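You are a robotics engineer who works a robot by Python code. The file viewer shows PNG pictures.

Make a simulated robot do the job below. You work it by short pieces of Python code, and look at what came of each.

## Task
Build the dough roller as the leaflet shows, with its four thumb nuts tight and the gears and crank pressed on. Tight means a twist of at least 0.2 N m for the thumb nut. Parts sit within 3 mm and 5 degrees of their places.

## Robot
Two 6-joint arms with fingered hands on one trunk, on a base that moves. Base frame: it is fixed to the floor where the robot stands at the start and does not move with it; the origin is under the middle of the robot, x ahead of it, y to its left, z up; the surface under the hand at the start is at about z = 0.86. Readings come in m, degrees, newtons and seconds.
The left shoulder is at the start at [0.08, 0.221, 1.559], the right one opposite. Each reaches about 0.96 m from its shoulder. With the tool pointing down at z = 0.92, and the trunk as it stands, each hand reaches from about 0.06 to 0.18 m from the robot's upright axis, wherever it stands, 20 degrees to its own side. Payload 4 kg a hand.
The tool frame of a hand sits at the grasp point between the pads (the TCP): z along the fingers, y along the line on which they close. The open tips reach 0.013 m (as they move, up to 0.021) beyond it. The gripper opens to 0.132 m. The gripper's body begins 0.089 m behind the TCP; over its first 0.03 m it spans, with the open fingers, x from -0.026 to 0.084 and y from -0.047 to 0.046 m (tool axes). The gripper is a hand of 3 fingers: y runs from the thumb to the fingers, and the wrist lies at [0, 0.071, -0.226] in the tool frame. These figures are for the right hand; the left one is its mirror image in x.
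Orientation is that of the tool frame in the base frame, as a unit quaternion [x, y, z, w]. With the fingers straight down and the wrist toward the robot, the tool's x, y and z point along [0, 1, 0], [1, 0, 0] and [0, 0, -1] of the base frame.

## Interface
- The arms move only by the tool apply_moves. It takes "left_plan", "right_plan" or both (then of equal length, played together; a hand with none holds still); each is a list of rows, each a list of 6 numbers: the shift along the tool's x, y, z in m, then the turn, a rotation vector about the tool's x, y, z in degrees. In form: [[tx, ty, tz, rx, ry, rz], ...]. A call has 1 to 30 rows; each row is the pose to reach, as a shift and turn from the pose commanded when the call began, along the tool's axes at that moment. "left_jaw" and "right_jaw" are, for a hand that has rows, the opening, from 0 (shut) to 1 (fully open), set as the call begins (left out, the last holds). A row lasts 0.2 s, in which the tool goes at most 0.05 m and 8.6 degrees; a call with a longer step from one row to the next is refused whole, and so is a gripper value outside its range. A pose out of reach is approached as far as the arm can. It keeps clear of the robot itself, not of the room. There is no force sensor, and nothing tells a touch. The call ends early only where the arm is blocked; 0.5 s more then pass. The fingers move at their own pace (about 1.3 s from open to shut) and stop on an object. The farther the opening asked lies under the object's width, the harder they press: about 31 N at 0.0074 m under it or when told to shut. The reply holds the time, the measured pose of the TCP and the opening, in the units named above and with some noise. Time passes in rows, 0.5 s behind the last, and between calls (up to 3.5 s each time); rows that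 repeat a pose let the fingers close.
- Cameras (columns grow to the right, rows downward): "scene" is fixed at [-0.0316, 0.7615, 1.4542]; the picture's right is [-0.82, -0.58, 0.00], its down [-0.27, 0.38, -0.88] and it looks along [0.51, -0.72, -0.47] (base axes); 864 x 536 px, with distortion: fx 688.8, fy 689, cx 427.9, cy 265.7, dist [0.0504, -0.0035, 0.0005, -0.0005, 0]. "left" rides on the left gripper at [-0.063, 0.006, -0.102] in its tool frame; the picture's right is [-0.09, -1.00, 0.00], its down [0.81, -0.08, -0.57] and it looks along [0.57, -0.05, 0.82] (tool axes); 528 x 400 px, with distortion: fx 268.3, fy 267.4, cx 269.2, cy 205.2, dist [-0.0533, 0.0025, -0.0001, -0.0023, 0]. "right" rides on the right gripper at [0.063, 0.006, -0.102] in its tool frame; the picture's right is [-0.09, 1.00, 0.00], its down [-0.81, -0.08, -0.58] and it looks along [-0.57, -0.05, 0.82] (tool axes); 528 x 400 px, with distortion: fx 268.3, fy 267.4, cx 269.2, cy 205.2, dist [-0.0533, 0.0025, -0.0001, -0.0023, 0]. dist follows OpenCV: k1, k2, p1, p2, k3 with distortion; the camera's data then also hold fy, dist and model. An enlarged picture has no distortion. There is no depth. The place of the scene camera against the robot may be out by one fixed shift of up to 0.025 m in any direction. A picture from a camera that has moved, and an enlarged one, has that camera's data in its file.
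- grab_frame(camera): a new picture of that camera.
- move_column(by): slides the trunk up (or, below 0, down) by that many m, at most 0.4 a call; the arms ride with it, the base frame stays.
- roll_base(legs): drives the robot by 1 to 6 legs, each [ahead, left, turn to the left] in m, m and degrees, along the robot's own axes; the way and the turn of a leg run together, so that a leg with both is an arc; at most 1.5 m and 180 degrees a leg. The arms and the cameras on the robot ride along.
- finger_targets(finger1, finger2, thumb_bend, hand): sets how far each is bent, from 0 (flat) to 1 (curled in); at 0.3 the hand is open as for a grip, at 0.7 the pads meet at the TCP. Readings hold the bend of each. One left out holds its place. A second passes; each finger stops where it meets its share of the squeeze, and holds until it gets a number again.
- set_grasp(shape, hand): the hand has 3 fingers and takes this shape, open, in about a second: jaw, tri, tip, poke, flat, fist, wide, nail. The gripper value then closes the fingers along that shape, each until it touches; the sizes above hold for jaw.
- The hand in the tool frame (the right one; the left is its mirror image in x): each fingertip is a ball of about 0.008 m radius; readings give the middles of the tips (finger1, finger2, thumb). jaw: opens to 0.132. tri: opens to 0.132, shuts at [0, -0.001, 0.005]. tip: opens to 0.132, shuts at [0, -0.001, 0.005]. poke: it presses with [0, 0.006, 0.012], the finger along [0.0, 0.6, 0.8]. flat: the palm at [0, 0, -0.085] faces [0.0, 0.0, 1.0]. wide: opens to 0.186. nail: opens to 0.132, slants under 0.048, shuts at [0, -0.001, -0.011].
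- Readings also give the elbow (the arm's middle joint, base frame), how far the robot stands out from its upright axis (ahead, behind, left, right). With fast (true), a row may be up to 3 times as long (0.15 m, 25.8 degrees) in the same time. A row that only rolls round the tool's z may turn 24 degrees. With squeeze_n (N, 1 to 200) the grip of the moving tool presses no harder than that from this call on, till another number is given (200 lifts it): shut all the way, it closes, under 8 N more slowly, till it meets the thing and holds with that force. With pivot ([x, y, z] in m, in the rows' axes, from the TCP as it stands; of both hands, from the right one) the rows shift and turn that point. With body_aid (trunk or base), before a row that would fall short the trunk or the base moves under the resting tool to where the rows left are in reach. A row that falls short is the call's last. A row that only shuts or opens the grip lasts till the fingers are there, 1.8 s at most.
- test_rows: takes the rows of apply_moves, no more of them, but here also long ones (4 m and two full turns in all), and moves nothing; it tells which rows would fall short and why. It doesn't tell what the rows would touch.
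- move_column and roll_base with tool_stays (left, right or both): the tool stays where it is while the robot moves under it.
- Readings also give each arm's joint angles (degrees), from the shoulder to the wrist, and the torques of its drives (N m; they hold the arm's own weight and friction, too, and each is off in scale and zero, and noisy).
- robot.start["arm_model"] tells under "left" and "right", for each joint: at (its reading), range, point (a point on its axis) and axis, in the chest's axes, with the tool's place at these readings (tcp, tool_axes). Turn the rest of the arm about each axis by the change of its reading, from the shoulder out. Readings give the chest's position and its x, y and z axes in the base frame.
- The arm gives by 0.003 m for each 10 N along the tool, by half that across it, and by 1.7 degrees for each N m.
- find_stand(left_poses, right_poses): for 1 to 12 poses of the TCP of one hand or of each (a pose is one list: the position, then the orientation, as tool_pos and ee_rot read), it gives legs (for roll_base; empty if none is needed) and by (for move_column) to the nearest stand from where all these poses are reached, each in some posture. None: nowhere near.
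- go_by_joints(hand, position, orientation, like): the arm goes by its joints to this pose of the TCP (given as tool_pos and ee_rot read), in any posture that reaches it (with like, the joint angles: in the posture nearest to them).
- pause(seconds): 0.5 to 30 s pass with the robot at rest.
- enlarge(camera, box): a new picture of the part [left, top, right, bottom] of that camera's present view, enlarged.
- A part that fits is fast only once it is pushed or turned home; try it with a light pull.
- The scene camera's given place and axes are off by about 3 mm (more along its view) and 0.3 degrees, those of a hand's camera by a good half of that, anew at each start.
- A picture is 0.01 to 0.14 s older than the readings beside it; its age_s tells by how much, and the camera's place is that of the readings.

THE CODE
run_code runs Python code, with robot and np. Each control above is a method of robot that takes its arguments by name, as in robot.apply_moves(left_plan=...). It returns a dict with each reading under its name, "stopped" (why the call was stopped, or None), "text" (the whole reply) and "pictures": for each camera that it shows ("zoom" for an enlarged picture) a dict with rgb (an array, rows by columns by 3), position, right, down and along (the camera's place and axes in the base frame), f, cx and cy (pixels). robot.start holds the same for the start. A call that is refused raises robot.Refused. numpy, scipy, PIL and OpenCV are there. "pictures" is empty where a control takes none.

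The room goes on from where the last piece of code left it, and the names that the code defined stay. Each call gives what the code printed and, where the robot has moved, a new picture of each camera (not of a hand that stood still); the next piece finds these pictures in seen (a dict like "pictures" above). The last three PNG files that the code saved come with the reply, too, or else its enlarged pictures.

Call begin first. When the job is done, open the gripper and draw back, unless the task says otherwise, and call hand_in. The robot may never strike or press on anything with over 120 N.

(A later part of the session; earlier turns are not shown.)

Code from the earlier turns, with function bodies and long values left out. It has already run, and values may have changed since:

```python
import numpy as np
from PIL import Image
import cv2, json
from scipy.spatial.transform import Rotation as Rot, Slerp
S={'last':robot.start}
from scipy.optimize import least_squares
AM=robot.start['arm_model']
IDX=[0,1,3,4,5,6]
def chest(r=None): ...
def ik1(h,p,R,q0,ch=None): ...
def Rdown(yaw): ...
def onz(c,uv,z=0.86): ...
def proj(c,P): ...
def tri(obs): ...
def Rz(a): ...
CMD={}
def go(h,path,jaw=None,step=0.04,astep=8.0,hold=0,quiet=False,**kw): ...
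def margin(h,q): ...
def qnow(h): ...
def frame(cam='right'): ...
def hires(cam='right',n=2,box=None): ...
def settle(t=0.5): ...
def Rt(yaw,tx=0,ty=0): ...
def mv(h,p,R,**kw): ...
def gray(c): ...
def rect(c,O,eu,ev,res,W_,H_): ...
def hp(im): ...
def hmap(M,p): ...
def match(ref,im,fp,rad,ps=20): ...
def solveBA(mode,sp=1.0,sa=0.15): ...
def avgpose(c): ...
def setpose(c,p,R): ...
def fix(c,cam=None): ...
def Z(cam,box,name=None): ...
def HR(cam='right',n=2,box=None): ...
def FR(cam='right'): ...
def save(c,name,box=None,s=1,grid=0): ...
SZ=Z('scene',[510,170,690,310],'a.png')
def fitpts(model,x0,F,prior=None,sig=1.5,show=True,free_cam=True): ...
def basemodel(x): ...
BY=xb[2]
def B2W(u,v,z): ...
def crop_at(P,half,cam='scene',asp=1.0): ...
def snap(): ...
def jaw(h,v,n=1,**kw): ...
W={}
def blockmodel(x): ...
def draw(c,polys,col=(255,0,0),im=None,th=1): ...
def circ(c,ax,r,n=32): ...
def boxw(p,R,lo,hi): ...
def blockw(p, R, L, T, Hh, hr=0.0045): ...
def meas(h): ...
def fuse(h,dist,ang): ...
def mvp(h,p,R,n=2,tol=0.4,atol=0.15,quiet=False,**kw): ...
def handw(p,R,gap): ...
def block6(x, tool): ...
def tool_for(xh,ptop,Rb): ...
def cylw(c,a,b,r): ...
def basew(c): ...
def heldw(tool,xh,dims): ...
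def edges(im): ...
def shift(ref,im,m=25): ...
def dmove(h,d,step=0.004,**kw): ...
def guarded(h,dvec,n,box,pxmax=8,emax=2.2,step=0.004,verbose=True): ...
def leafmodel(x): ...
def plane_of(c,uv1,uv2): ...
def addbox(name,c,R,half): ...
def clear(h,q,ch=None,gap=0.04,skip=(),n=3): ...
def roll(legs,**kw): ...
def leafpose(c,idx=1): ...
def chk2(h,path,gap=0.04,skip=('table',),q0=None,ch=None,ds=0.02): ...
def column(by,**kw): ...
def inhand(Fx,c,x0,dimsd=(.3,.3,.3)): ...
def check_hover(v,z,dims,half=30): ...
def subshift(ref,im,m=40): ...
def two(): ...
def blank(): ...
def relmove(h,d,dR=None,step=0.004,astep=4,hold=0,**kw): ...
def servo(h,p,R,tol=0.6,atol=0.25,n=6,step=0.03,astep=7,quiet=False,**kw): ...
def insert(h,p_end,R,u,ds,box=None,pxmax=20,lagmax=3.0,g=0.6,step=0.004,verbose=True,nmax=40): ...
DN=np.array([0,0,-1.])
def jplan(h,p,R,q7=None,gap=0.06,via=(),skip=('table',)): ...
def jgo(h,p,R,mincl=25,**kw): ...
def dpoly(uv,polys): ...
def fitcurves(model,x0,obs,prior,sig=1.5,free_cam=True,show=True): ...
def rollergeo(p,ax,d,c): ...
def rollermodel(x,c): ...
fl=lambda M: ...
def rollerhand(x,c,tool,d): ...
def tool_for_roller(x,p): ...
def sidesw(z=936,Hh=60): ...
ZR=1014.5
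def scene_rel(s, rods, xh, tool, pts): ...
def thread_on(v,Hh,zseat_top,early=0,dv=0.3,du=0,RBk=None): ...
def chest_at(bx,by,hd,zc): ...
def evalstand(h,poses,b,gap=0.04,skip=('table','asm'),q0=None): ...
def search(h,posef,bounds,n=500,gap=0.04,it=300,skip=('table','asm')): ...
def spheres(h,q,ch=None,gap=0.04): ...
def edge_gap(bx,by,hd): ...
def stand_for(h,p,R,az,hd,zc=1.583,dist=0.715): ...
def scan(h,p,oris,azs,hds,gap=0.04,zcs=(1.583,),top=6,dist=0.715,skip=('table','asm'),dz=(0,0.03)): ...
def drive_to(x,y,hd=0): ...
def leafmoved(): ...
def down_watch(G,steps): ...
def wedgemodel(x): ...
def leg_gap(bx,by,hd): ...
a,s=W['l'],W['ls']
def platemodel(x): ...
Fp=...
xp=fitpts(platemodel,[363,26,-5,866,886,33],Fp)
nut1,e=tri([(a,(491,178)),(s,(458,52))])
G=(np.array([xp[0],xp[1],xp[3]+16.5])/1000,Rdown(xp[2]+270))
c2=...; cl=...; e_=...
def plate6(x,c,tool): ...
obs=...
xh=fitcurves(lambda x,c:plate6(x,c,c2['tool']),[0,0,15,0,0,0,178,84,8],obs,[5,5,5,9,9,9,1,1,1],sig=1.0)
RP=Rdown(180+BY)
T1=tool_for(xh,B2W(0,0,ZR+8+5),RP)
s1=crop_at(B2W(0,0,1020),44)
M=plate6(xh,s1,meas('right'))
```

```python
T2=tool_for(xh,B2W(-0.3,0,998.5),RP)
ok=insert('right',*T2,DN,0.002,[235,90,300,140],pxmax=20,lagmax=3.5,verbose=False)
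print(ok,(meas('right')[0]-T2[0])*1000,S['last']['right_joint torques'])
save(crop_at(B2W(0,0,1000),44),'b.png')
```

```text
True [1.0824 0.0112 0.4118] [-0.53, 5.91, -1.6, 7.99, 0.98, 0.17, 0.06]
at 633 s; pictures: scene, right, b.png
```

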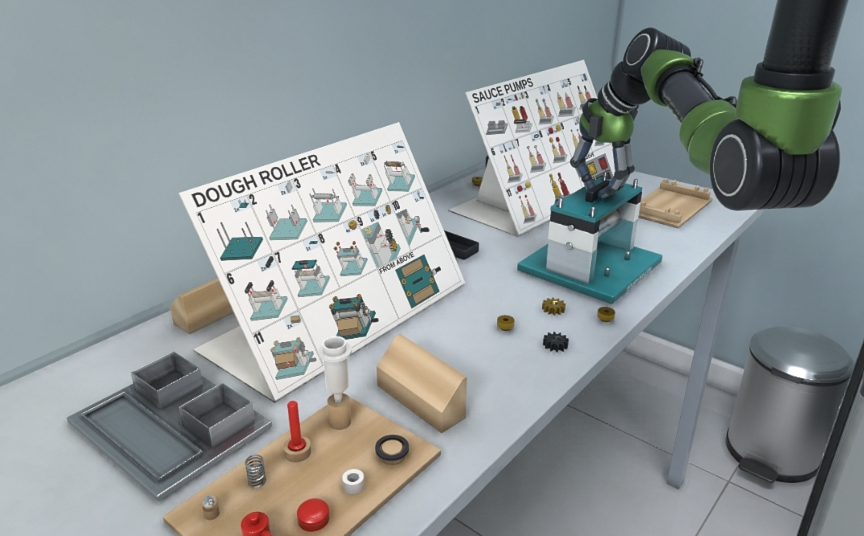

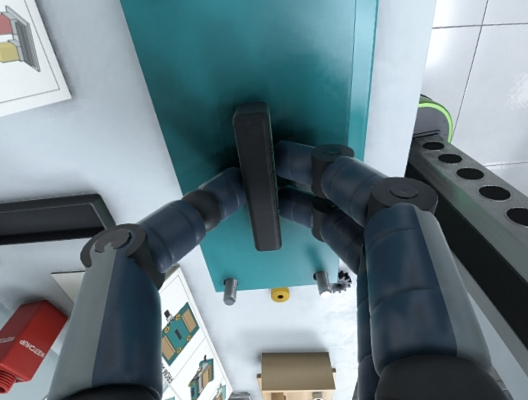

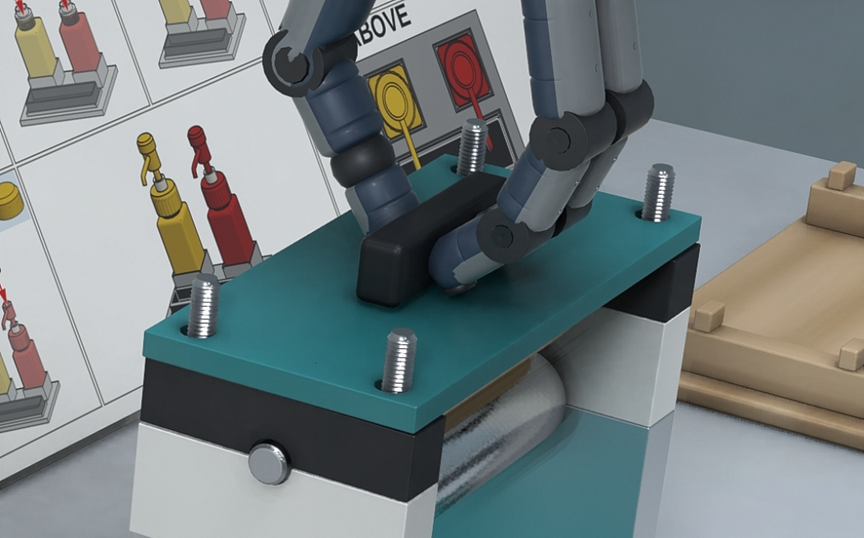

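```python
relmove('right',[0,0,-0.001]); jaw('right',0.25); settle(); p,R=meas('right'); relmove('right',[0,0,1.08-p[2]],step=0.015)
addbox('asm',B2W(0,0,947),Rz(BY),[0.044,0.094,0.071])
s=W['ls']
def nutmodel(x,c):
    cx,cy,zt,Rr,hk,H_,rb,rh=x; P=lambda z:np.array([cx,cy,z])/1000; up=[0,0,1]
    return dict(top=[circ(P(zt),up,Rr/1000,64)],low=[circ(P(zt-hk),up,Rr/1000,64)],boss=[circ(P(zt-H_),up,rb/1000,64)],hole=[circ(P(zt),up,rh/1000,64)],c=[P(zt)[None]])
obs=[(s,'c',(458,52)),(s,'top',(405,52),(512,54),(460,24),(458,82)),(s,'low',(458,113)),(s,'boss',(458,122),(433,114),(484,114)),(s,'hole',(441,52),(475,52)),
(W['l'],'c',(491,178)),(W['l'],'top',(539,172),(484,228),(500,124)),(W['l'],'hole',(476,180),(506,176))]
xn=fitcurves(nutmodel,[399,-46,876,13.5,11,16,7,4],obs,[5,5,5,5,5,5,5,5],sig=1)
save(crop_at(B2W(0,0,990),44),'b.png')
```

```text
fit [399.85 -45.76 875.31  13.7    9.52  15.56   8.35   4.36] 
 sd [0.43 0.53 0.99 0.12 0.36 0.69 0.71 0.14] rms px 0.43 max 1.2 [[1.4, 1.1, -0.6], [-0.5, -0.4, 0.2]]
at 637 s; pictures: scene, right, b.png
```

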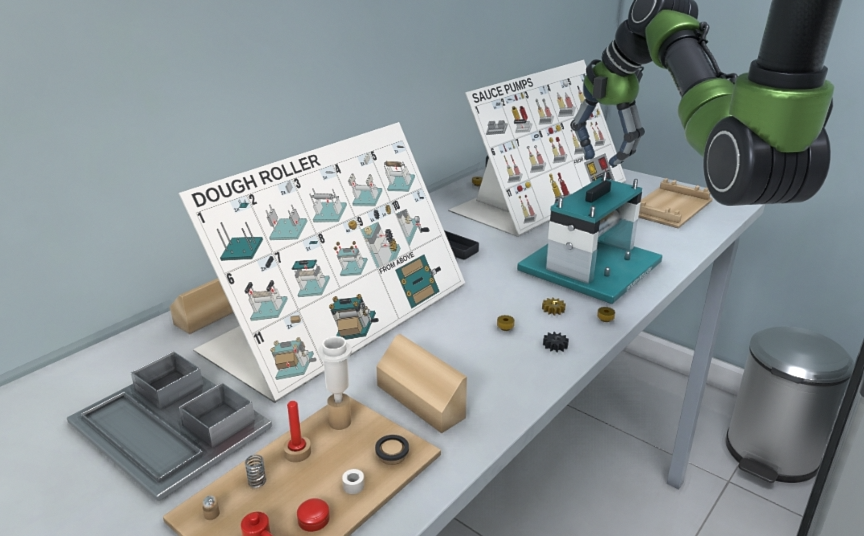

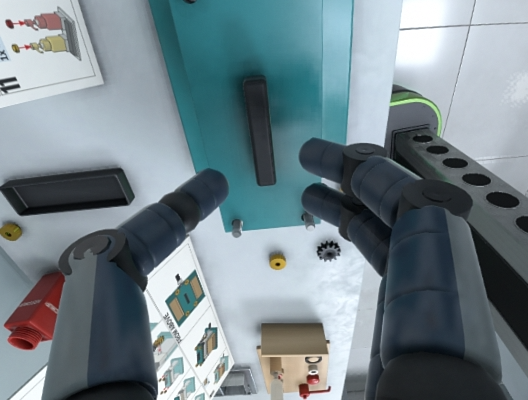

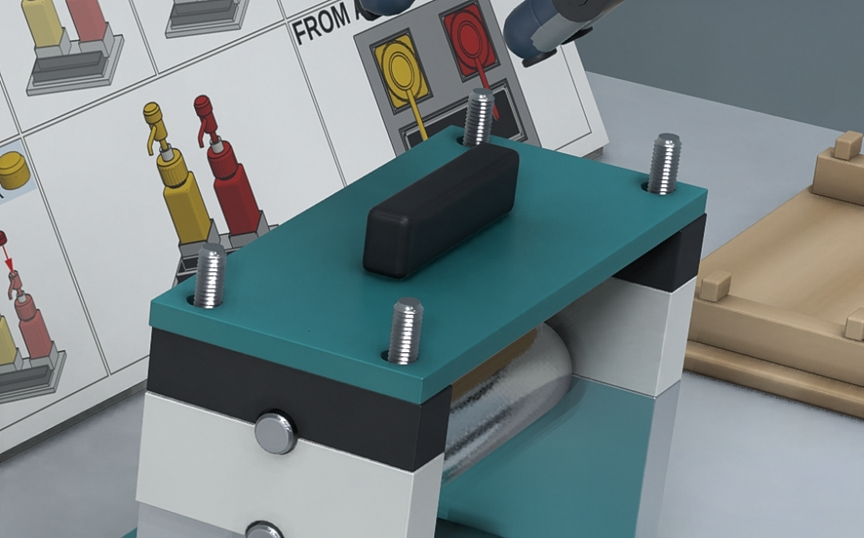

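```python
RODS={'BL':(30,80),'FL':(-30,80),'BR':(30,-80),'FR':(-30,-80)}
def yawrange(p,ch,sg=1,mg=4):
    sh=ch[0]+ch[1]@[0.0746,-0.2216,0]; phi=np.degrees(np.arctan2(*(p-sh)[[1,0]])); q=[-phi,10,0,90,25*sg,-80,130*sg]; ok=[]
    for rel in range(175,-5,-5):
        yaw=phi-sg*rel; q,e=ik1('right',p,Rdown(yaw),q,ch)
        if e<0.3 and margin('right',q)>mg and q[3]>25: ok.append(round(yaw%360))
    return ok
for b in [(0.01,0.157),(-0.1,0.05),(-0.16,0.05),(-0.22,0.05),(-0.26,0.05)]:
    ch=chest_at(b[0],b[1],0,1.58); print(b,{k:(lambda r:(r[0],r[-1],len(r)*5) if r else None)(yawrange(B2W(u,v,1022),ch)) for k,(u,v) in RODS.items()})
blank()
```

```text
(0.01, 0.157) {'BL': (161, 246, 90), 'FL': (157, 237, 85), 'BR': (143, 233, 95), 'FR': (137, 222, 90)}
(-0.1, 0.05) {'BL': (181, 271, 95), 'FL': (180, 265, 90), 'BR': (161, 251, 95), 'FR': (158, 243, 90)}
(-0.16, 0.05) {'BL': (182, 277, 100), 'FL': (182, 272, 95), 'BR': (165, 265, 105), 'FR': (162, 252, 95)}
(-0.22, 0.05) {'BL': (183, 293, 115), 'FL': (183, 278, 100), 'BR': (167, 287, 125), 'FR': (165, 265, 105)}
(-0.26, 0.05) {'BL': (183, 293, 115), 'FL': (183, 288, 110), 'BR': (169, 254, 90), 'FR': (167, 282, 120)}
at 637 s; pictures: z.png
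```

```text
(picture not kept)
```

```python
column(0.01)
def nut_find(c,guess,zt,rad=0.0137):
    """centre of the nut's top face from its dark hole, by colour and shape in an orthophoto"""
    res=0.0001; N=500; O=np.array([guess[0]-N/2*res,guess[1]-N/2*res,zt]); im,_=rect(c,O,np.array([1.,0,0]),np.array([0,1.,0]),res,N,N)
    g=cv2.GaussianBlur(np.log(im.astype(np.float32)[...,:2].sum(2)+20),(0,0),1.5); gx,gy=cv2.Sobel(g,cv2.CV_32F,1,0),cv2.Sobel(g,cv2.CV_32F,0,1)
    yy,xx=np.mgrid[-60:61,-60:61].astype(np.float32); rr=np.hypot(xx,yy)+1e-6; k=np.exp(-(rr-42)**2/(2*2.5**2)); m=np.hypot(gx,gy)+0.05
    sc_=cv2.filter2D(gx/m,-1,k*xx/rr)+cv2.filter2D(gy/m,-1,k*yy/rr); sc_[:150]=sc_[-150:]=0; sc_[:,:150]=sc_[:,-150:]=0
    _,v,_,(u,w)=cv2.minMaxLoc(sc_); vis=im.copy(); cv2.circle(vis,(u,w),int(rad/res),(255,0,0),1); cv2.circle(vis,(u,w),42,(255,0,0),1)
    return O+[u*res,w*res,0],v/k.sum(),vis
NY=0.0014
def pick_nut(p,yaw,R=None,hover=0.03,sq=14):
    R=R or Rdown(yaw); tgt=lambda p,dz:np.array([p[0],p[1],0.876+dz])-R.apply([0,NY,0])
    servo('right',tgt(p,hover),R,jaw=0.27,n=2)
    c=Z('right',[200,80,330,200]); p2,v,vis=nut_find(c,p,0.8755); print('nut',p2,round(v,2),((p2-p)*1000).round(1)); Image.fromarray(vis[::2,::2]).save('c.png')
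    if v<0.45: return False
    insert('right',tgt(p2,0),R,DN,0.006,verbose=False,lagmax=4,step=0.005); print((meas('right')[0]-tgt(p2,0))*1000,S['last']['right_joint torques'])
    print('gap',jaw('right',0,squeeze_n=sq)); settle()
    relmove('right',[0,0,0.02],step=0.005); print(S['last']['right_finger_gap']); return True
path=[((0.38,-0.12,1.08),Rdown(215)),((0.40,-0.046,0.96),Rdown(230))]
e_,cl,q=chk2('right',path+[((0.40,-0.046,0.876),Rdown(230))])
CMD['right']=meas('right'); go('right',path,jaw=0.27)
if pick_nut(np.array([0.3997,-0.0462,0.8755]),230):
    T1=(B2W(-30,80,ZR+16.3+15),Rdown(228))
    go('right',[((0.39,-0.06,1.06),Rdown(228)),T1],step=0.025); servo('right',*T1,n=2)
    c2=Z('right',[205,110,325,230],'a.png'); s1=crop_at(B2W(-30,80,1028),25); save(s1,'b.png',(150,0,750,538))
```

```text
column None [] [0.0126, 0.1568, 1.5806] [-0.835, 0.005]
   [ 0.38 -0.12  1.08] q [ 24. -18.   0. 130.  33. -88. 128.] err 0.0 margin 17 clear (52, 'asm', 'tip')
   [ 0.4   -0.046  0.96 ] q [  9. -18.   0. 109.  35. -72. 117.] err 0.0 margin 19 clear (83, 'asm', 'fing')
   [ 0.4   -0.046  0.876] q [  9. -15.   0.  93.  39. -61. 108.] err 0.0 margin 41 clear (94, 'asm', 'wrist')
right at [ 0.4007 -0.045   0.963 ] err mm [0.7 1.  3. ] deg [ 0.1 -0.   0. ] gap 0.0358 q [9.1, -18.2, 0.0, 110.6, 35.2, -72.0, 116.8]
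right at [ 0.3994 -0.0458  0.9064] off [-1.2 -0.7  0.4] 0.09 n 2 gap 0.0358 q [9.4, -16.9, 0.0, 100.0, 37.3, -64.8, 110.7]
nut [ 0.3997 -0.0456  0.8755] 0.74 [0.  0.6 0. ]
[-1.3062 -0.4494 -0.1291] [0.7, 1.48, -1.4, 7.49, 0.28, 0.3, -0.14]
gap 0.0208
0.0208
right at [ 0.3518 -0.234   1.0467] err mm [ 2.1 -1.7  0.9] deg [-0.1 -0.2  0.3] gap 0.0192 q [48.0, -10.6, 0.0, 118.1, 42.2, -106.6, 97.3]
right at [ 0.3496 -0.232   1.0471] off [-0.2  0.3  1.3] 0.65 n 2 gap 0.0192 q [48.4, -10.9, 0.0, 118.3, 42.7, -106.8, 97.8]
at 655 s; pictures: scene, right, left, c.png, a.png, b.png
```

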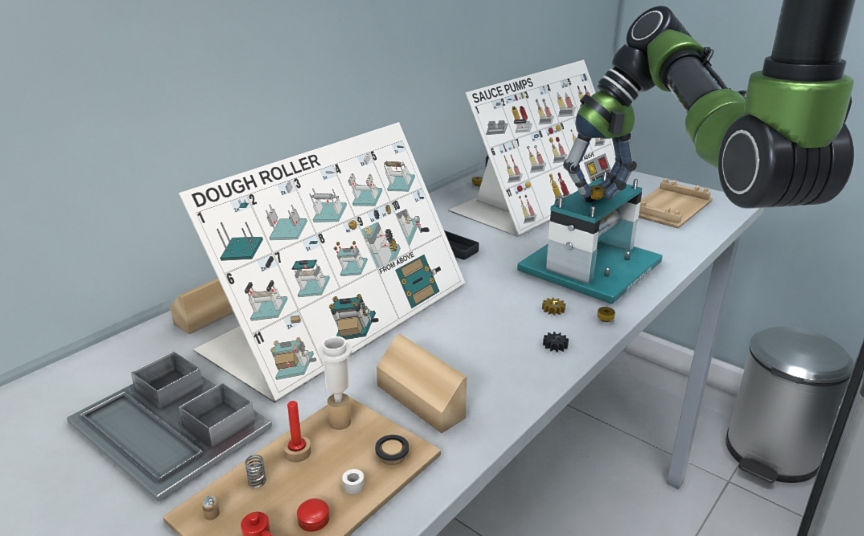

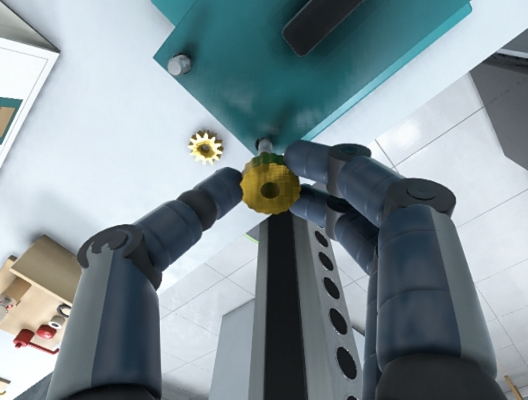

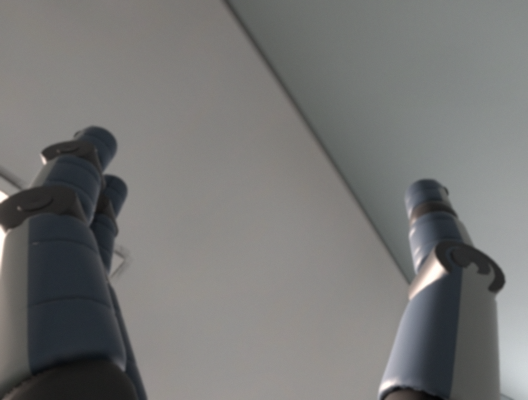

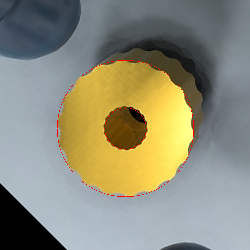

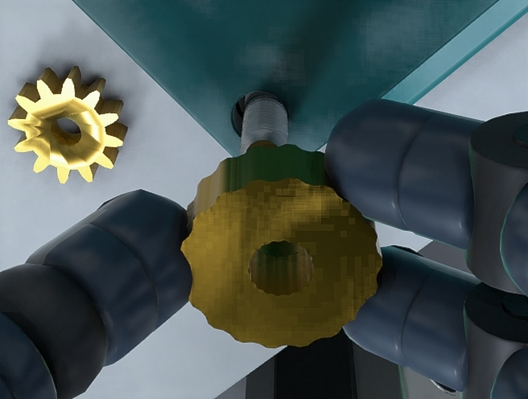

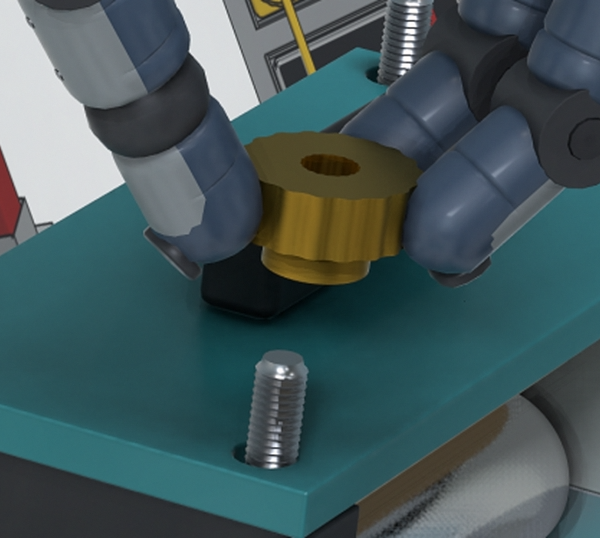

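```python
def nut6(x,c,tool,rod=None):
    p,R=tool; Rb=R*Rot.from_rotvec([x[3],x[4],0],degrees=True); pb=p+R.apply(x[:3]/1000); ax=Rb.apply([0,0,1]); P=lambda z:pb+ax*z/1000
    M=dict(top=[circ(P(0),ax,0.0137,64)],low=[circ(P(10),ax,0.0137,64)],boss=[circ(P(15.7),ax,0.0084,64)],hole=[circ(P(0),ax,0.0043,64)],c=[P(0)[None]])
    if rod: M['rod']=[B2W(*rod,ZR)[None]]
    return M
obs=[(c2,'c',(281,268)),(c2,'top',(181,248),(383,262),(290,347),(283,181)),(c2,'low',(280,145)),(s1,'c',(481,164)),(s1,'top',(470,131),(490,199),(572,177)),(s1,'low',(475,262)),(s1,'boss',(463,285),(412,263),(518,268)),(s1,'rod',(433,359))]
xn=fitcurves(lambda x,c:nut6(x,c,c2['tool'],(-30,80)),[0,1.4,0,0,0],obs,[3,3,3,5,5],sig=1.2)
def tool_for_nut(xn,ptop,yaw):
    R=Rdown(yaw)*Rot.from_rotvec([xn[3],xn[4],0],degrees=True).inv(); return np.array(ptop)-R.apply(np.array(xn[:3])/1000),R
T1=tool_for_nut(xn,B2W(-30,80,ZR+16+9),228); servo('right',*T1,n=3)
T2=tool_for_nut(xn,B2W(-30,80,ZR+16-12),228)
ok=insert('right',*T2,DN,0.002,[240,160,300,215],pxmax=14,lagmax=3.5)
save(crop_at(B2W(-30,80,1020),25),'b.png',(150,0,750,538))
```

```text
fit [-0.76  3.31  0.9   2.2   1.95] 
 sd [0.39 0.26 0.24 0.67 0.46] rms px 1.05 max 2.2 [[-0.6, -0.2, 0.0], [0.5, 0.4, -0.4]]
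right at [ 0.3527 -0.2312  1.0409] off [ 0.2 -0.9  0.7] 0.33 n 3 gap 0.0192 q [45.6, -9.6, 0.0, 116.7, 39.5, -106.3, 99.9]
  rem 18.5 lat [ 0.2 -0.4  0. ] lag -1.2 slip (0, 0, 0.97) [3.9, 7.25]
  rem 15.2 lat [-0.6  0.4  0. ] lag -2.4 slip (0, 0, 0.92) [4.52, 6.95]
  rem 14.8 lat [ 0.9 -0.2  0. ] lag -0.9 slip (0, 0, 0.92) [4.05, 6.85]
  rem 13.7 lat [0.1 1.4 0. ] lag 0.0 slip (0, 0, 0.91) [3.8, 7.51]
  rem 10.5 lat [-0.4  0.5  0. ] lag -1.1 slip (-1, -1, 0.6) [3.94, 7.17]
  rem 8.5 lat [ 2.2 -0.2  0. ] lag -1.2 slip (-1, -1, 0.58) [4.77, 6.94]
  rem 5.2 lat [-0.1 -1.1  0. ] lag -2.5 slip (-1, 0, 0.67) [3.2, 7.64]
  rem 4.2 lat [-0.6  0.1  0. ] lag -1.5 slip (-3, 2, 0.77) [2.63, 6.67]
  rem 1.8 lat [ 0.  -0.5  0. ] lag -1.8 slip (-2, 1, 0.7) [4.47, 7.13]
  rem 0.2 lat [-1.1  0.5  0. ] lag -1.4 slip (-2, 2, 0.66) [1.23, 7.04]
at 664 s; pictures: scene, right, b.png
```

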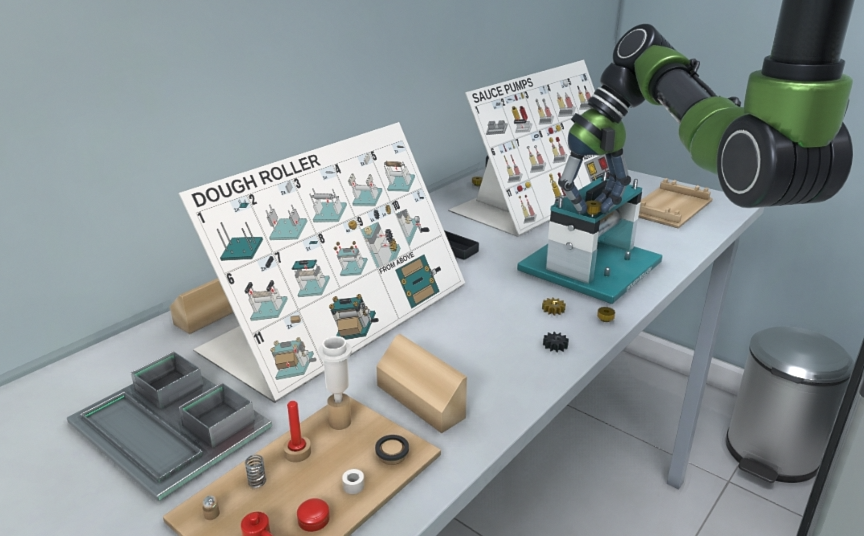

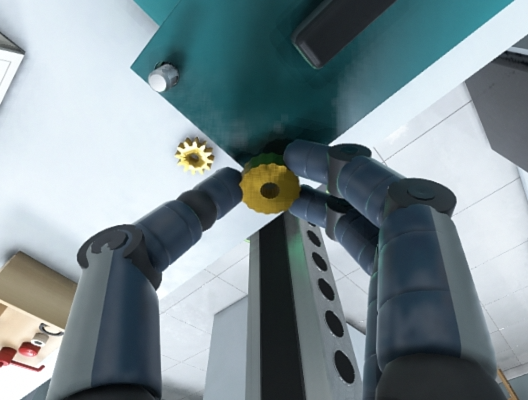

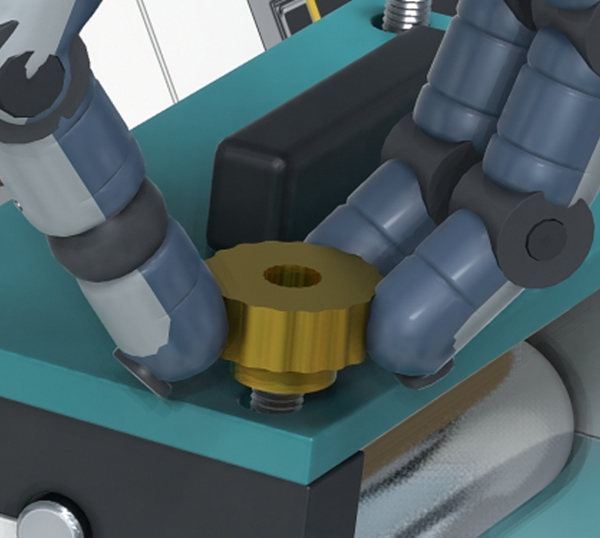

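```python
def nutz(k):
    """height of the nut's top from the scene camera, by the dark hole on the rod's axis"""
    u,v=RODS[k]; s=crop_at(B2W(u,v,1014),25); g=cv2.GaussianBlur(np.log(s['rgb'].astype(np.float32)[...,:2].sum(2)+20),(0,0),1.2); gx,gy=cv2.Sobel(g,cv2.CV_32F,1,0),cv2.Sobel(g,cv2.CV_32F,0,1); return s
for i in range(4):
    relmove('right',[0,0,-0.001]); print((meas('right')[0]-T2[0])*1000,S['last']['right_joint torques'])
save(crop_at(B2W(-30,80,1020),25),'b.png',(150,200,750,538))
```

```text
[-0.4906  0.0301 -0.7828] [0.69, 1.75, -1.56, 7.0, 0.15, -0.46, 0.07]
[-0.4792  0.0746 -0.7908] [1.24, 2.29, -0.9, 6.52, 0.21, -0.49, 0.02]
[-0.5792  0.1205 -1.0394] [0.89, 0.72, -1.14, 6.43, -0.14, -0.73, 0.14]
[-0.2317  0.2734 -2.1859] [0.29, 1.49, -1.58, 5.01, -0.05, -0.71, 0.21]
at 666 s; pictures: scene, b.png
```

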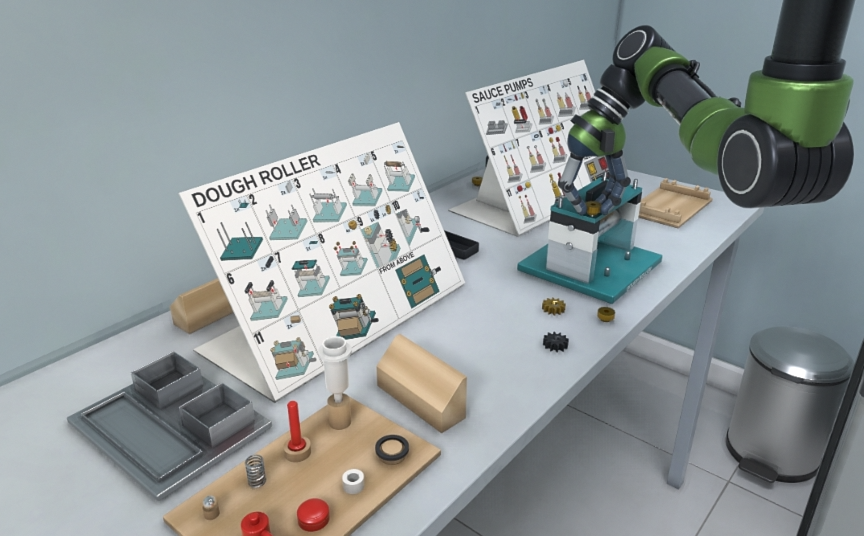

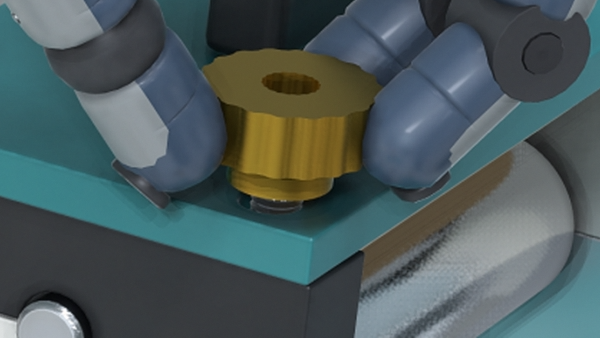

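```python
def knurl(k,zt=None,nk=20,show=False):
    """phase of the knurl in the world (deg, mod 360/nk), from the hand camera"""
    c=Z('right',[225,140,315,230]); p,R=c['tool']; cen=p+R.apply([0,0.002,0]); zt=cen[2] if zt is None else zt
    res=0.0001; N=440; ex=R.apply([1,0,0]); ey=R.apply([0,1,0]); O=cen-ex*N/2*res-ey*N/2*res; im,_=rect(c,O,ex,ey,res,N,N); f=im.astype(np.float32)
    yel=cv2.GaussianBlur((np.minimum(f[...,0],f[...,1]*1.3)-f[...,2])/(f.sum(2)+30),(0,0),1.0); m=yel>0.1
    th=np.radians(np.arange(105,255,0.5)); rr=np.arange(90,200)
    cx,cy=N/2,N/2
    for it in range(2):
        X=(cx+np.outer(np.cos(th),rr)).astype(np.float32); Y=(cy+np.outer(np.sin(th),rr)).astype(np.float32); pr=cv2.remap(m.astype(np.float32),X,Y,cv2.INTER_LINEAR)
        r=rr[0]+pr.sum(1); pts=np.c_[cx+r*np.cos(th),cy+r*np.sin(th)]
        s=least_squares(lambda x:np.hypot(*(pts-x[:2]).T)-x[2],[cx,cy,137],loss='soft_l1',f_scale=3); cx,cy,r0=s.x
    a=np.arctan2(pts[:,1]-cy,pts[:,0]-cx); d=np.clip(np.hypot(pts[:,0]-cx,pts[:,1]-cy)-r0,-6,6)
    if show: print({n:round(abs(np.mean(d*np.exp(1j*n*a))),2) for n in range(14,26)}); Image.fromarray(np.hstack([im,np.dstack([m*np.uint8(255)]*3)])).save('c.png')
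    z=np.mean(d*np.exp(1j*nk*a)); return np.degrees(np.angle(z))/nk,abs(z),np.array([cx-N/2,cy-N/2,r0])*0.1
print(knurl('FL',show=True))
```

```text
{14: np.float64(0.22), 15: np.float64(0.33), 16: np.float64(0.24), 17: np.float64(0.69), 18: np.float64(1.26), 19: np.float64(1.19), 20: np.float64(0.6), 21: np.float64(0.12), 22: np.float64(0.13), 23: np.float64(0.2), 24: np.float64(0.23), 25: np.float64(0.1)}
(np.float64(8.911219792539487), np.float64(0.5998475135092843), array([ 0.3436,  0.6583, 13.617 ]))
at 666 s; pictures: c.png
```

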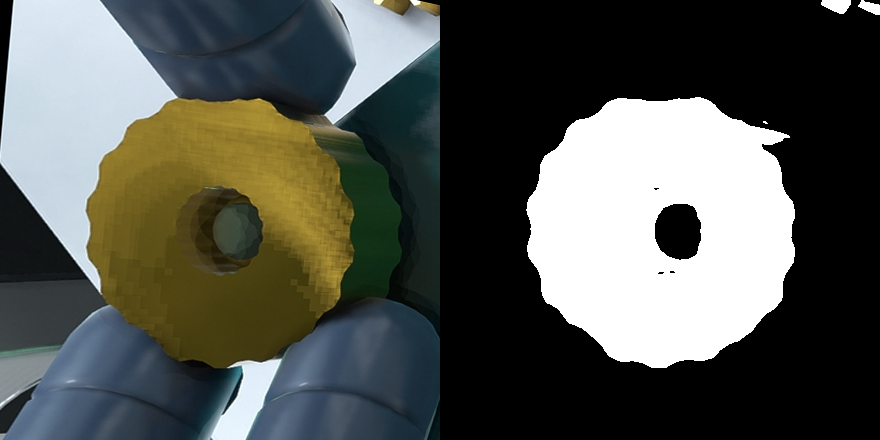

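```python
def yaw_of(R): y=R.apply([0,1,0]); return np.degrees(np.arctan2(y[1],y[0]))%360
def wrap(a,m=20): return (a+m/2)%m-m/2
def stroke(k,deg,st_=8.5,dz=0,slipmax=9,verbose=True):
    C=B2W(*RODS[k],0); p0,R0=meas('right'); CMD['right']=(p0,R0); ph=knurl(k,nk=18)[0]; slip=0; n=int(np.ceil(abs(deg)/st_-1e-6)); log=[]
    for i in range(1,n+1):
        Q=Rz(-deg*i/n); p=C+Q.apply(p0-C)+[0,0,dz*i/n]
        if not go('right',(p,Q*R0),quiet=True,astep=8.55): return None
        pm,Rm=meas('right'); ph2,a,cen=knurl(k,nk=18); slip+=wrap(ph2-ph); ph=ph2; tq=S['last']['right_joint torques']
        log.append((round(-slip,1),tq[6]))
        if verbose: print('  yaw %.1f lagdeg %.1f slip %.1f amp %.1f'%(yaw_of(Rm),wrap(yaw_of(Rm)-yaw_of(Q*R0),360),-slip,a),'err',((pm-p)*1000).round(1),'cen',cen[:2].round(1),tq[3:])
        if -slip>slipmax: break
    return -slip,deg*i/n,log
def nut_pic(k,name='b.png'):
    s=crop_at(B2W(*RODS[k],1010),22); im=s['rgb'].copy()
    im=draw(s,[circ(B2W(*RODS[k],z),[0,0,1],0.0043) for z in (1014,)],im=im); save(im,name,(200,120,680,460))
stroke('FL',68,dz=-0.0003); nut_pic('FL')
```

```text
yaw 219.6 lagdeg -0.1 slip 1.5 amp 1.2 err [0.1 0.  0.1] cen [0.2 0.4] [6.12, -0.29, -0.54, 0.01]
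  yaw 211.4 lagdeg 0.2 slip 1.6 amp 1.2 err [-0.5  0.4  0.2] cen [0.1 0.5] [5.54, 0.01, -0.23, 0.04]
  yaw 203.0 lagdeg 0.4 slip 1.7 amp 1.2 err [-0.5 -0.4  1.1] cen [0.2 0.3] [6.26, -0.33, -0.34, -0.04]
  yaw 194.2 lagdeg 0.1 slip 1.6 amp 1.2 err [-0.1  0.4  0.4] cen [0.  0.2] [5.82, -0.49, -0.29, -0.14]
  yaw 185.9 lagdeg 0.2 slip 1.8 amp 1.2 err [-0.7  0.4 -0. ] cen [-0.1  0.1] [5.47, -0.63, -0.64, -0.16]
  yaw 177.1 lagdeg -0.1 slip 1.9 amp 1.1 err [-0.6  0.9  0.4] cen [-0.1  0.2] [6.01, -0.32, -0.39, -0.26]
  yaw 168.7 lagdeg 0.0 slip 1.9 amp 1.2 err [-0.8  0.6  0.5] cen [-0.2 -0. ] [6.09, -0.75, -0.43, -0.2]
  yaw 160.3 lagdeg 0.1 slip 1.9 amp 1.2 err [-0.8  0.8  0.9] cen [-0.5 -0.1] [6.82, -0.92, -0.33, -0.43]
at 672 s; pictures: scene, right, b.png
```

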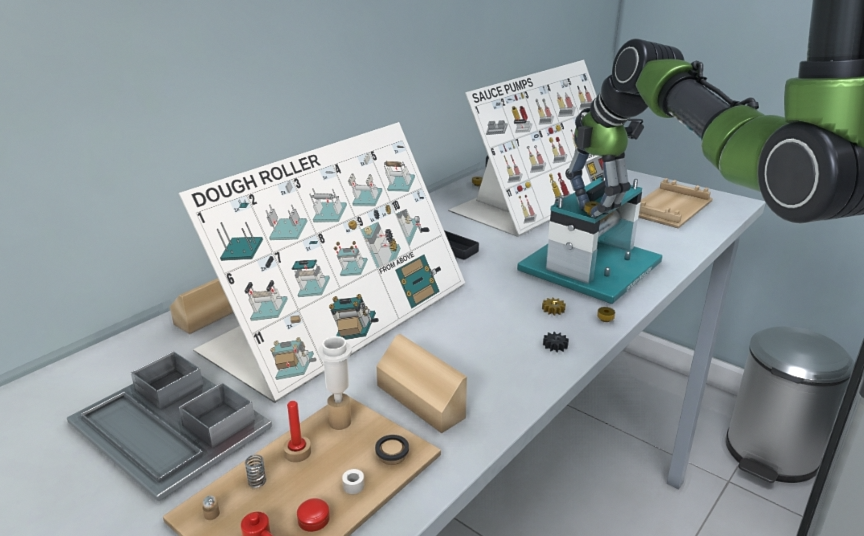

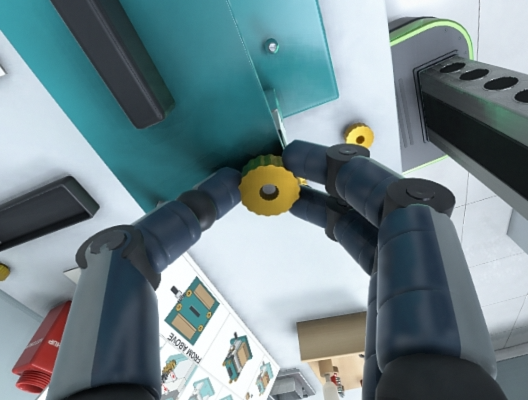

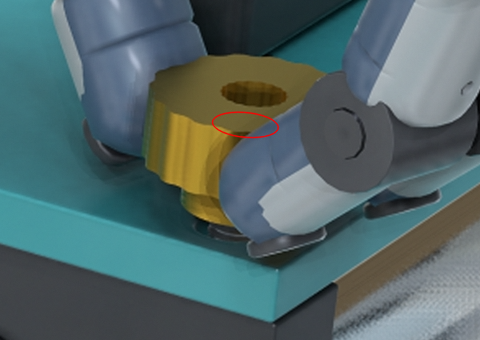

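```python
def nut_height(k,zr=(1011,1023)):
    u,v=RODS[k]; s=crop_at(B2W(u,v,1012),22); g=cv2.GaussianBlur(np.log(s['rgb'].astype(np.float32)[...,:2].sum(2)+20),(0,0),1.3); gx,gy=cv2.Sobel(g,cv2.CV_32F,1,0),cv2.Sobel(g,cv2.CV_32F,0,1); m=np.hypot(gx,gy)+0.08; gx/=m; gy/=m
    E=proj(s,circ(B2W(u,v,1014),[0,0,1],0.0043,48))[:-1]; t=np.roll(E,-1,0)-np.roll(E,1,0); n=np.c_[t[:,1],-t[:,0]]; n/=np.linalg.norm(n,axis=1)[:,None]; n*=np.sign(((E-E.mean(0))*n).sum(1))[:,None]
    dzv=proj(s,B2W(u,v,1015))[0]-proj(s,B2W(u,v,1014))[0]; best=(-9,)
    for z in np.arange(*zr,0.1):
        for dx in np.arange(-8,14,1.):
            P=(E+dzv*(z-1014)+[dx,0]).astype(np.float32); sc_=np.mean(cv2.remap(gx,P[None,:,0],P[None,:,1],1)*n[:,0]+cv2.remap(gy,P[None,:,0],P[None,:,1],1)*n[:,1])
            if sc_>best[0]: best=(sc_,z,dx)
    return round(best[1]-0.6,1),round(float(best[0]),2),best[2]
YR={'BL':(244,163),'FL':(235,159),'BR':(231,145),'FR':(220,139)}
def regrip(k,z,sq=14,y0=None):
    jaw('right',0.27); y0=y0 or YR[k][0]; R=Rdown(y0); C=B2W(*RODS[k],0); p,Rm=meas('right'); CMD['right']=(p,Rm); ym=yaw_of(Rm)
    tg=lambda y,z:(C+[0,0,z/1000]-Rdown(y).apply([0,0.002,0]),Rdown(y))
    go('right',[tg(y,z+0.7) for y in np.linspace(ym,y0,int(abs(y0-ym)/8)+2)[1:]],quiet=True,astep=8.55)
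    h=nut_height(k)
    if h[1]>0.45 and abs(h[0]-z)<2.5: z=h[0]
    servo('right',*tg(y0,z+0.7),n=3,tol=0.8,atol=0.5,quiet=True); e=(meas('right')[0]-tg(y0,z+0.7)[0])*1000
    g=jaw('right',0,squeeze_n=sq); return z,h,e.round(1),g
z=1017.8
for i in range(3):
    z,h,e,g=regrip('FL',z); r=stroke('FL',YR['FL'][0]-YR['FL'][1],dz=-0.0004,verbose=False); print('z',h,'off',e,'gap',g,'slip',round(r[0],1),'turned',r[1],[l[0] for l in r[2]])
    if r[0]>9: break
nut_pic('FL')
```

```text
z (np.float64(1017.8), 0.89, np.float64(5.0)) off [-0.1  0.7 -0.1] gap 0.0186 slip 0.5 turned 76.0 [np.float64(0.3), np.float64(0.1), np.float64(-0.0), np.float64(0.1), np.float64(-0.0), np.float64(0.0), np.float64(-0.0), np.float64(0.2), np.float64(0.5)]
z (np.float64(1017.5), 0.89, np.float64(5.0)) off [ 0.7 -0.1  0.1] gap 0.0202 slip 2.9 turned 76.0 [np.float64(2.0), np.float64(2.1), np.float64(1.9), np.float64(2.4), np.float64(2.5), np.float64(2.5), np.float64(2.7), np.float64(2.7), np.float64(2.9)]
z (np.float64(1017.3), 0.89, np.float64(5.0)) off [ 0.3  0.4 -0.5] gap 0.0196 slip 7.8 turned 76.0 [np.float64(2.3), np.float64(2.8), np.float64(3.8), np.float64(5.9), np.float64(6.2), np.float64(6.5), np.float64(6.9), np.float64(7.4), np.float64(7.8)]
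at 712 s; pictures: scene, b.png
```

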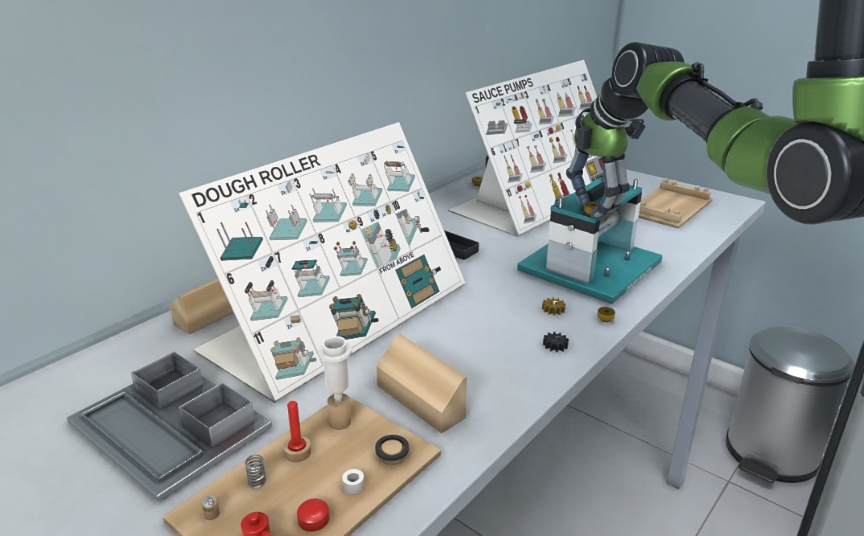

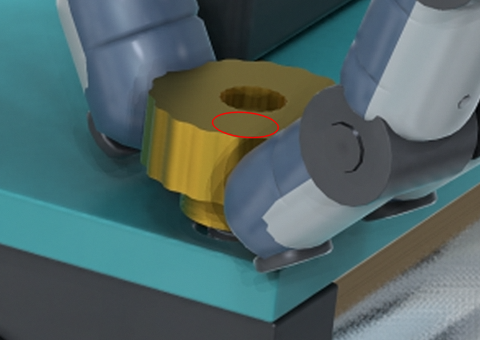

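```python
def screw(k,z,n=14,sq=14):
    for i in range(n):
        z,h,e,g=regrip(k,z,sq); r=stroke(k,YR[k][0]-YR[k][1],dz=-0.0003,verbose=False,slipmax=20)
        if r is None: return z,False
        print('z',float(h[0]),h[1],'gap',g,'turned',round(r[1]),'slip',[float(l[0]) for l in r[2]])
        if r[0]>20: return z,True
    return z,False
z,done=screw('FL',z,14); nut_pic('FL')
```

```text
z 1017.0 0.89 gap 0.0191 turned 76 slip [0.2, 0.2, 0.2, -0.0, -0.2, -0.2, -0.4, -0.2, -0.4]
z 1016.8 0.89 gap 0.0191 turned 76 slip [3.7, 4.7, 5.2, 6.4, 6.5, 6.9, 7.1, 7.6, 7.5]
z 1016.5 0.89 gap 0.0187 turned 76 slip [0.2, 0.4, 0.2, 0.5, 0.2, 0.3, 0.2, 0.3, 0.7]
z 1016.3 0.88 gap 0.0191 turned 76 slip [2.2, 2.4, 2.4, 2.4, 2.3, 2.3, 2.3, 2.6, 2.8]
z 1016.0 0.85 gap 0.019 turned 76 slip [0.4, 0.2, 0.0, 0.9, 2.2, 1.2, 1.6, 1.5, 2.7]
z 1015.9 0.72 gap 0.0188 turned 76 slip [1.5, 1.7, 1.6, 2.0, 2.1, 1.9, 2.1, 2.2, 2.2]
z 1015.2 0.64 gap 0.0185 turned 76 slip [3.4, 3.9, 4.3, 4.6, 4.6, 4.6, 5.0, 5.4, 5.2]
z 1015.0 0.68 gap 0.0166 turned 76 slip [0.1, -0.3, -0.4, -0.3, -0.5, -0.5, -0.8, -0.9, -0.6]
z 1014.9 0.86 gap 0.0199 turned 76 slip [2.9, 4.2, 5.0, 5.4, 5.4, 5.5, 5.8, 6.0, 6.4]
z 1014.8 0.86 gap 0.0212 turned 76 slip [0.4, 0.6, 0.7, 0.4, 0.3, 0.5, 0.4, 0.9, 1.3]
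z 1014.7 0.84 gap 0.0179 turned 76 slip [2.8, 3.2, 4.1, 4.5, 5.0, 5.2, 5.7, 6.7, 8.5]
z 1014.6 0.8 gap 0.02 turned 59 slip [8.0, 12.2, 13.5, 14.8, 16.3, 18.6, 22.5]
at 873 s; pictures: scene, right, b.png
```

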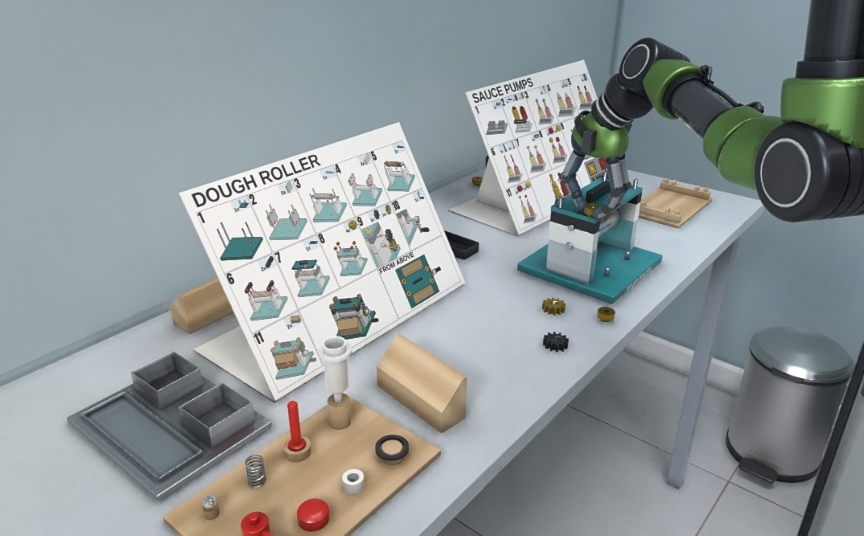

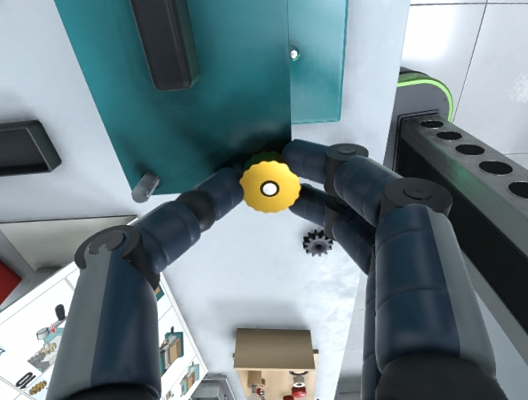

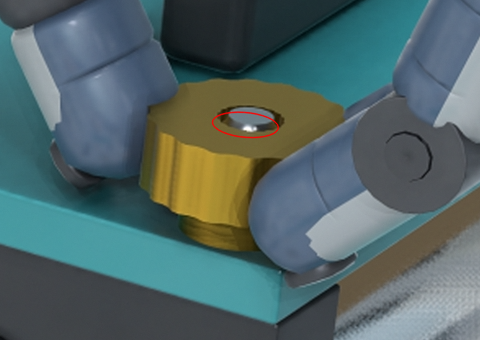

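```python
def base_shift():
    s=Z('scene',[510,170,690,310]); out=[]
    for (x,y) in ((483,495),(665,335),(125,365)):
        h=36; out.append(subshift(SZ['rgb'][y-h:y+h,x-h:x+h],s['rgb'][y-h:y+h,x-h:x+h],14)[0].round(1).tolist())
    return out
print(base_shift())
def wrist_moment(n=6):
    T=np.mean([settle()['right_joint torques'] for i in range(n)],0); return T
z,h,e,g=regrip('FL',z,30); print(z,h,e,g); t0=wrist_moment(4); print(t0)
r=stroke('FL',76,st_=5,slipmax=30); print(wrist_moment(4),base_shift()); nut_pic('FL')
```

```text
[[-0.20000000298023224, -0.10000000149011612], [0.0, -0.0], [0.0, 0.10000000149011612]]
1014.5 (np.float64(1014.5), 0.77, np.float64(5.0)) [-0.2 -0.3  0.3] 0.0191
[ 1.9875  5.58   -1.2875  8.165   0.125   0.28   -0.31  ]
  yaw 230.1 lagdeg 0.1 slip 4.2 amp 1.1 err [ 0.1 -0.4  0.3] cen [-0.5  0.4] [9.4, 0.1, -0.02, -0.11]
  yaw 225.7 lagdeg 0.5 slip 8.6 amp 0.8 err [-0.2  0.1  0.8] cen [-1.3  0.3] [7.88, 0.48, -0.2, 0.12]
  yaw 221.0 lagdeg 0.5 slip 13.4 amp 0.6 err [ 0.7 -1.7  1.4] cen [-2.   0.1] [9.04, 0.35, -0.19, 0.06]
  yaw 216.2 lagdeg 0.4 slip 15.9 amp 0.8 err [ 0.7 -1.8  0.9] cen [-2.3  0.3] [8.25, 0.57, -0.41, 0.34]
  yaw 211.6 lagdeg 0.6 slip 16.2 amp 0.9 err [ 0.7 -1.4  0.8] cen [-2.3  0.3] [7.62, 0.3, -0.15, 0.21]
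  yaw 206.9 lagdeg 0.7 slip 17.1 amp 0.9 err [ 0.3 -2.   0.9] cen [-2.5  0.2] [8.0, 0.04, -0.02, 0.22]
  yaw 202.1 lagdeg 0.6 slip 17.6 amp 1.0 err [ 0.6 -2.   0.2] cen [-2.5  0.2] [8.42, 0.02, 0.09, 0.09]
  yaw 197.5 lagdeg 0.7 slip 18.0 amp 1.0 err [ 0.  -1.8  0.2] cen [-2.6  0.3] [8.5, 0.52, -0.15, 0.27]
  yaw 192.2 lagdeg 0.3 slip 18.1 amp 1.1 err [ 0.1 -2.1  0.4] cen [-2.5  0.4] [7.59, 0.78, -0.04, 0.42]
  yaw 187.9 lagdeg 0.6 slip 18.8 amp 1.0 err [-0.3 -2.6  1. ] cen [-2.7  0.4] [8.2, 0.72, 0.17, 0.31]
  yaw 183.3 lagdeg 0.9 slip 18.9 amp 1.1 err [-0.5 -2.5  0.1] cen [-2.6  0.4] [7.92, 1.0, 0.32, 0.29]
  yaw 178.3 lagdeg 0.6 slip 19.2 amp 1.1 err [-0.5 -1.8  1.2] cen [-2.6  0.4] [8.18, 0.73, -0.04, 0.27]
  yaw 173.4 lagdeg 0.4 slip 24.1 amp 1.2 err [-0.2 -3.4  0.8] cen [-4.1  0.6] [7.93, 1.67, 0.08, 0.42]
  yaw 168.5 lagdeg 0.3 slip 28.7 amp 1.4 err [-1.9 -4.5  0.5] cen [-5.1  0.7] [8.32, 1.71, -0.01, 0.57]
  yaw 164.1 lagdeg 0.6 slip 32.2 amp 1.3 err [-1.4 -4.1  0.5] cen [-5.3  0.9] [8.27, 2.38, 0.09, 0.77]
[-2.075   0.2125 -1.7125  8.53    2.5425  0.045   0.9075] [[-0.10000000149011612, -0.10000000149011612], [0.0, -0.0], [-0.0, 0.0]]
at 895 s; pictures: scene, right, b.png
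```

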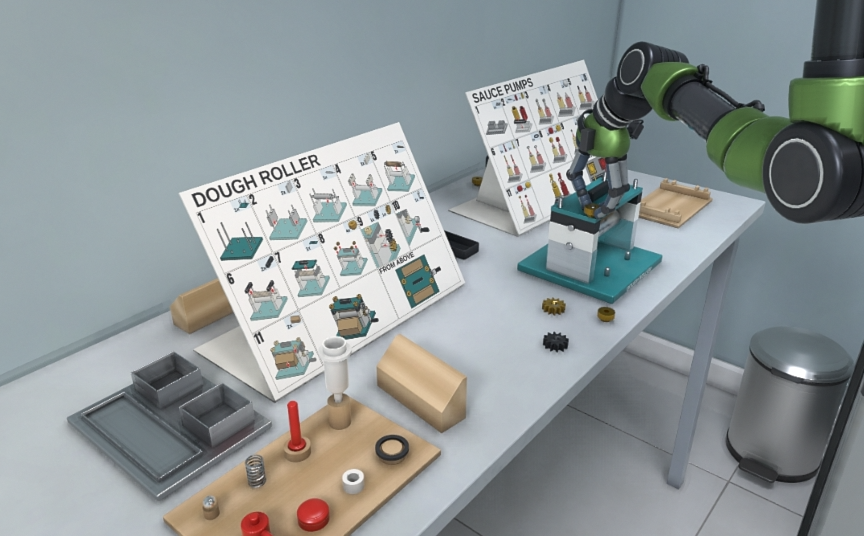

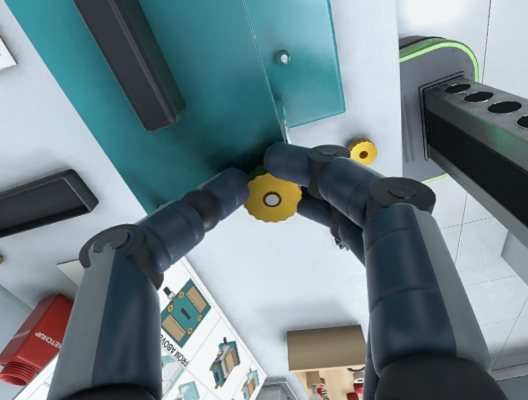

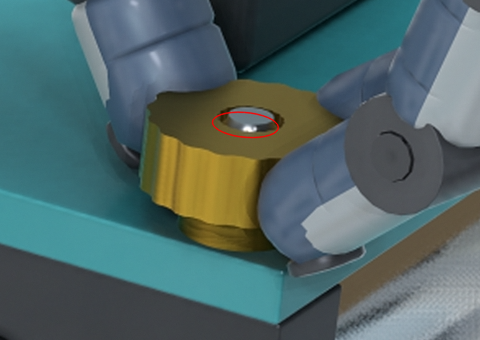

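```python
def jac(h,q,P):
    c,C=chest(); m=AM[h]; T=np.eye(4); J=[]
    for i in range(7):
        if i==2: continue
        a=np.array(m['axis'][i]); a=a/np.linalg.norm(a); p=np.array(m['point'][i]); aw=C@T[:3,:3]@a; pw=C@(T[:3,:3]@p+T[:3,3])+c
        J.append(np.r_[np.cross(aw,P-pw),aw]); R=Rot.from_rotvec(a*np.radians(q[i]-m['at'][i])).as_matrix(); M=np.eye(4); M[:3,:3]=R; M[:3,3]=p-R@p; T=T@M
    return np.array(J)
def wrench(dT,P,h='right',pri=(20,20,20,.15,.15,1)):
    J=jac(h,qnow(h),P); sg=np.array([.6,.7,.5,.12,.12,.07]); A=np.r_[J/sg[:,None],np.diag(1/np.array(pri))]; b=np.r_[np.array(dT)[IDX]/sg,np.zeros(6)]
    w=np.linalg.lstsq(A,b,rcond=None)[0]; return w.round(2),np.sqrt(np.diag(np.linalg.inv(A.T@A))).round(2)
tl=wrist_moment(8); Rl=meas('right'); jaw('right',0.29); tf=wrist_moment(8); print(tl,tf,(meas('right')[0]-Rl[0])*1000,(meas('right')[1]*Rl[1].inv()).as_rotvec(degrees=True))
print(wrench(tl-tf,B2W(*RODS['FL'],1010)))
blank()
```

```text
[-2.0463 -0.0487 -1.4538  8.5075  2.5625 -0.0413  0.9437] [ 0.9075  0.9    -1.455   7.58    0.1138  0.5075 -0.2612] [2.5514 4.4106 1.3665] [ 0.2361 -0.1657 -0.4702]
(array([ 3.41,  9.84,  3.99, -0.01, -0.01, -0.26]), array([0.93, 0.74, 1.42, 0.14, 0.14, 0.11]))
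at 904 s; pictures: scene, right, left, z.png
```

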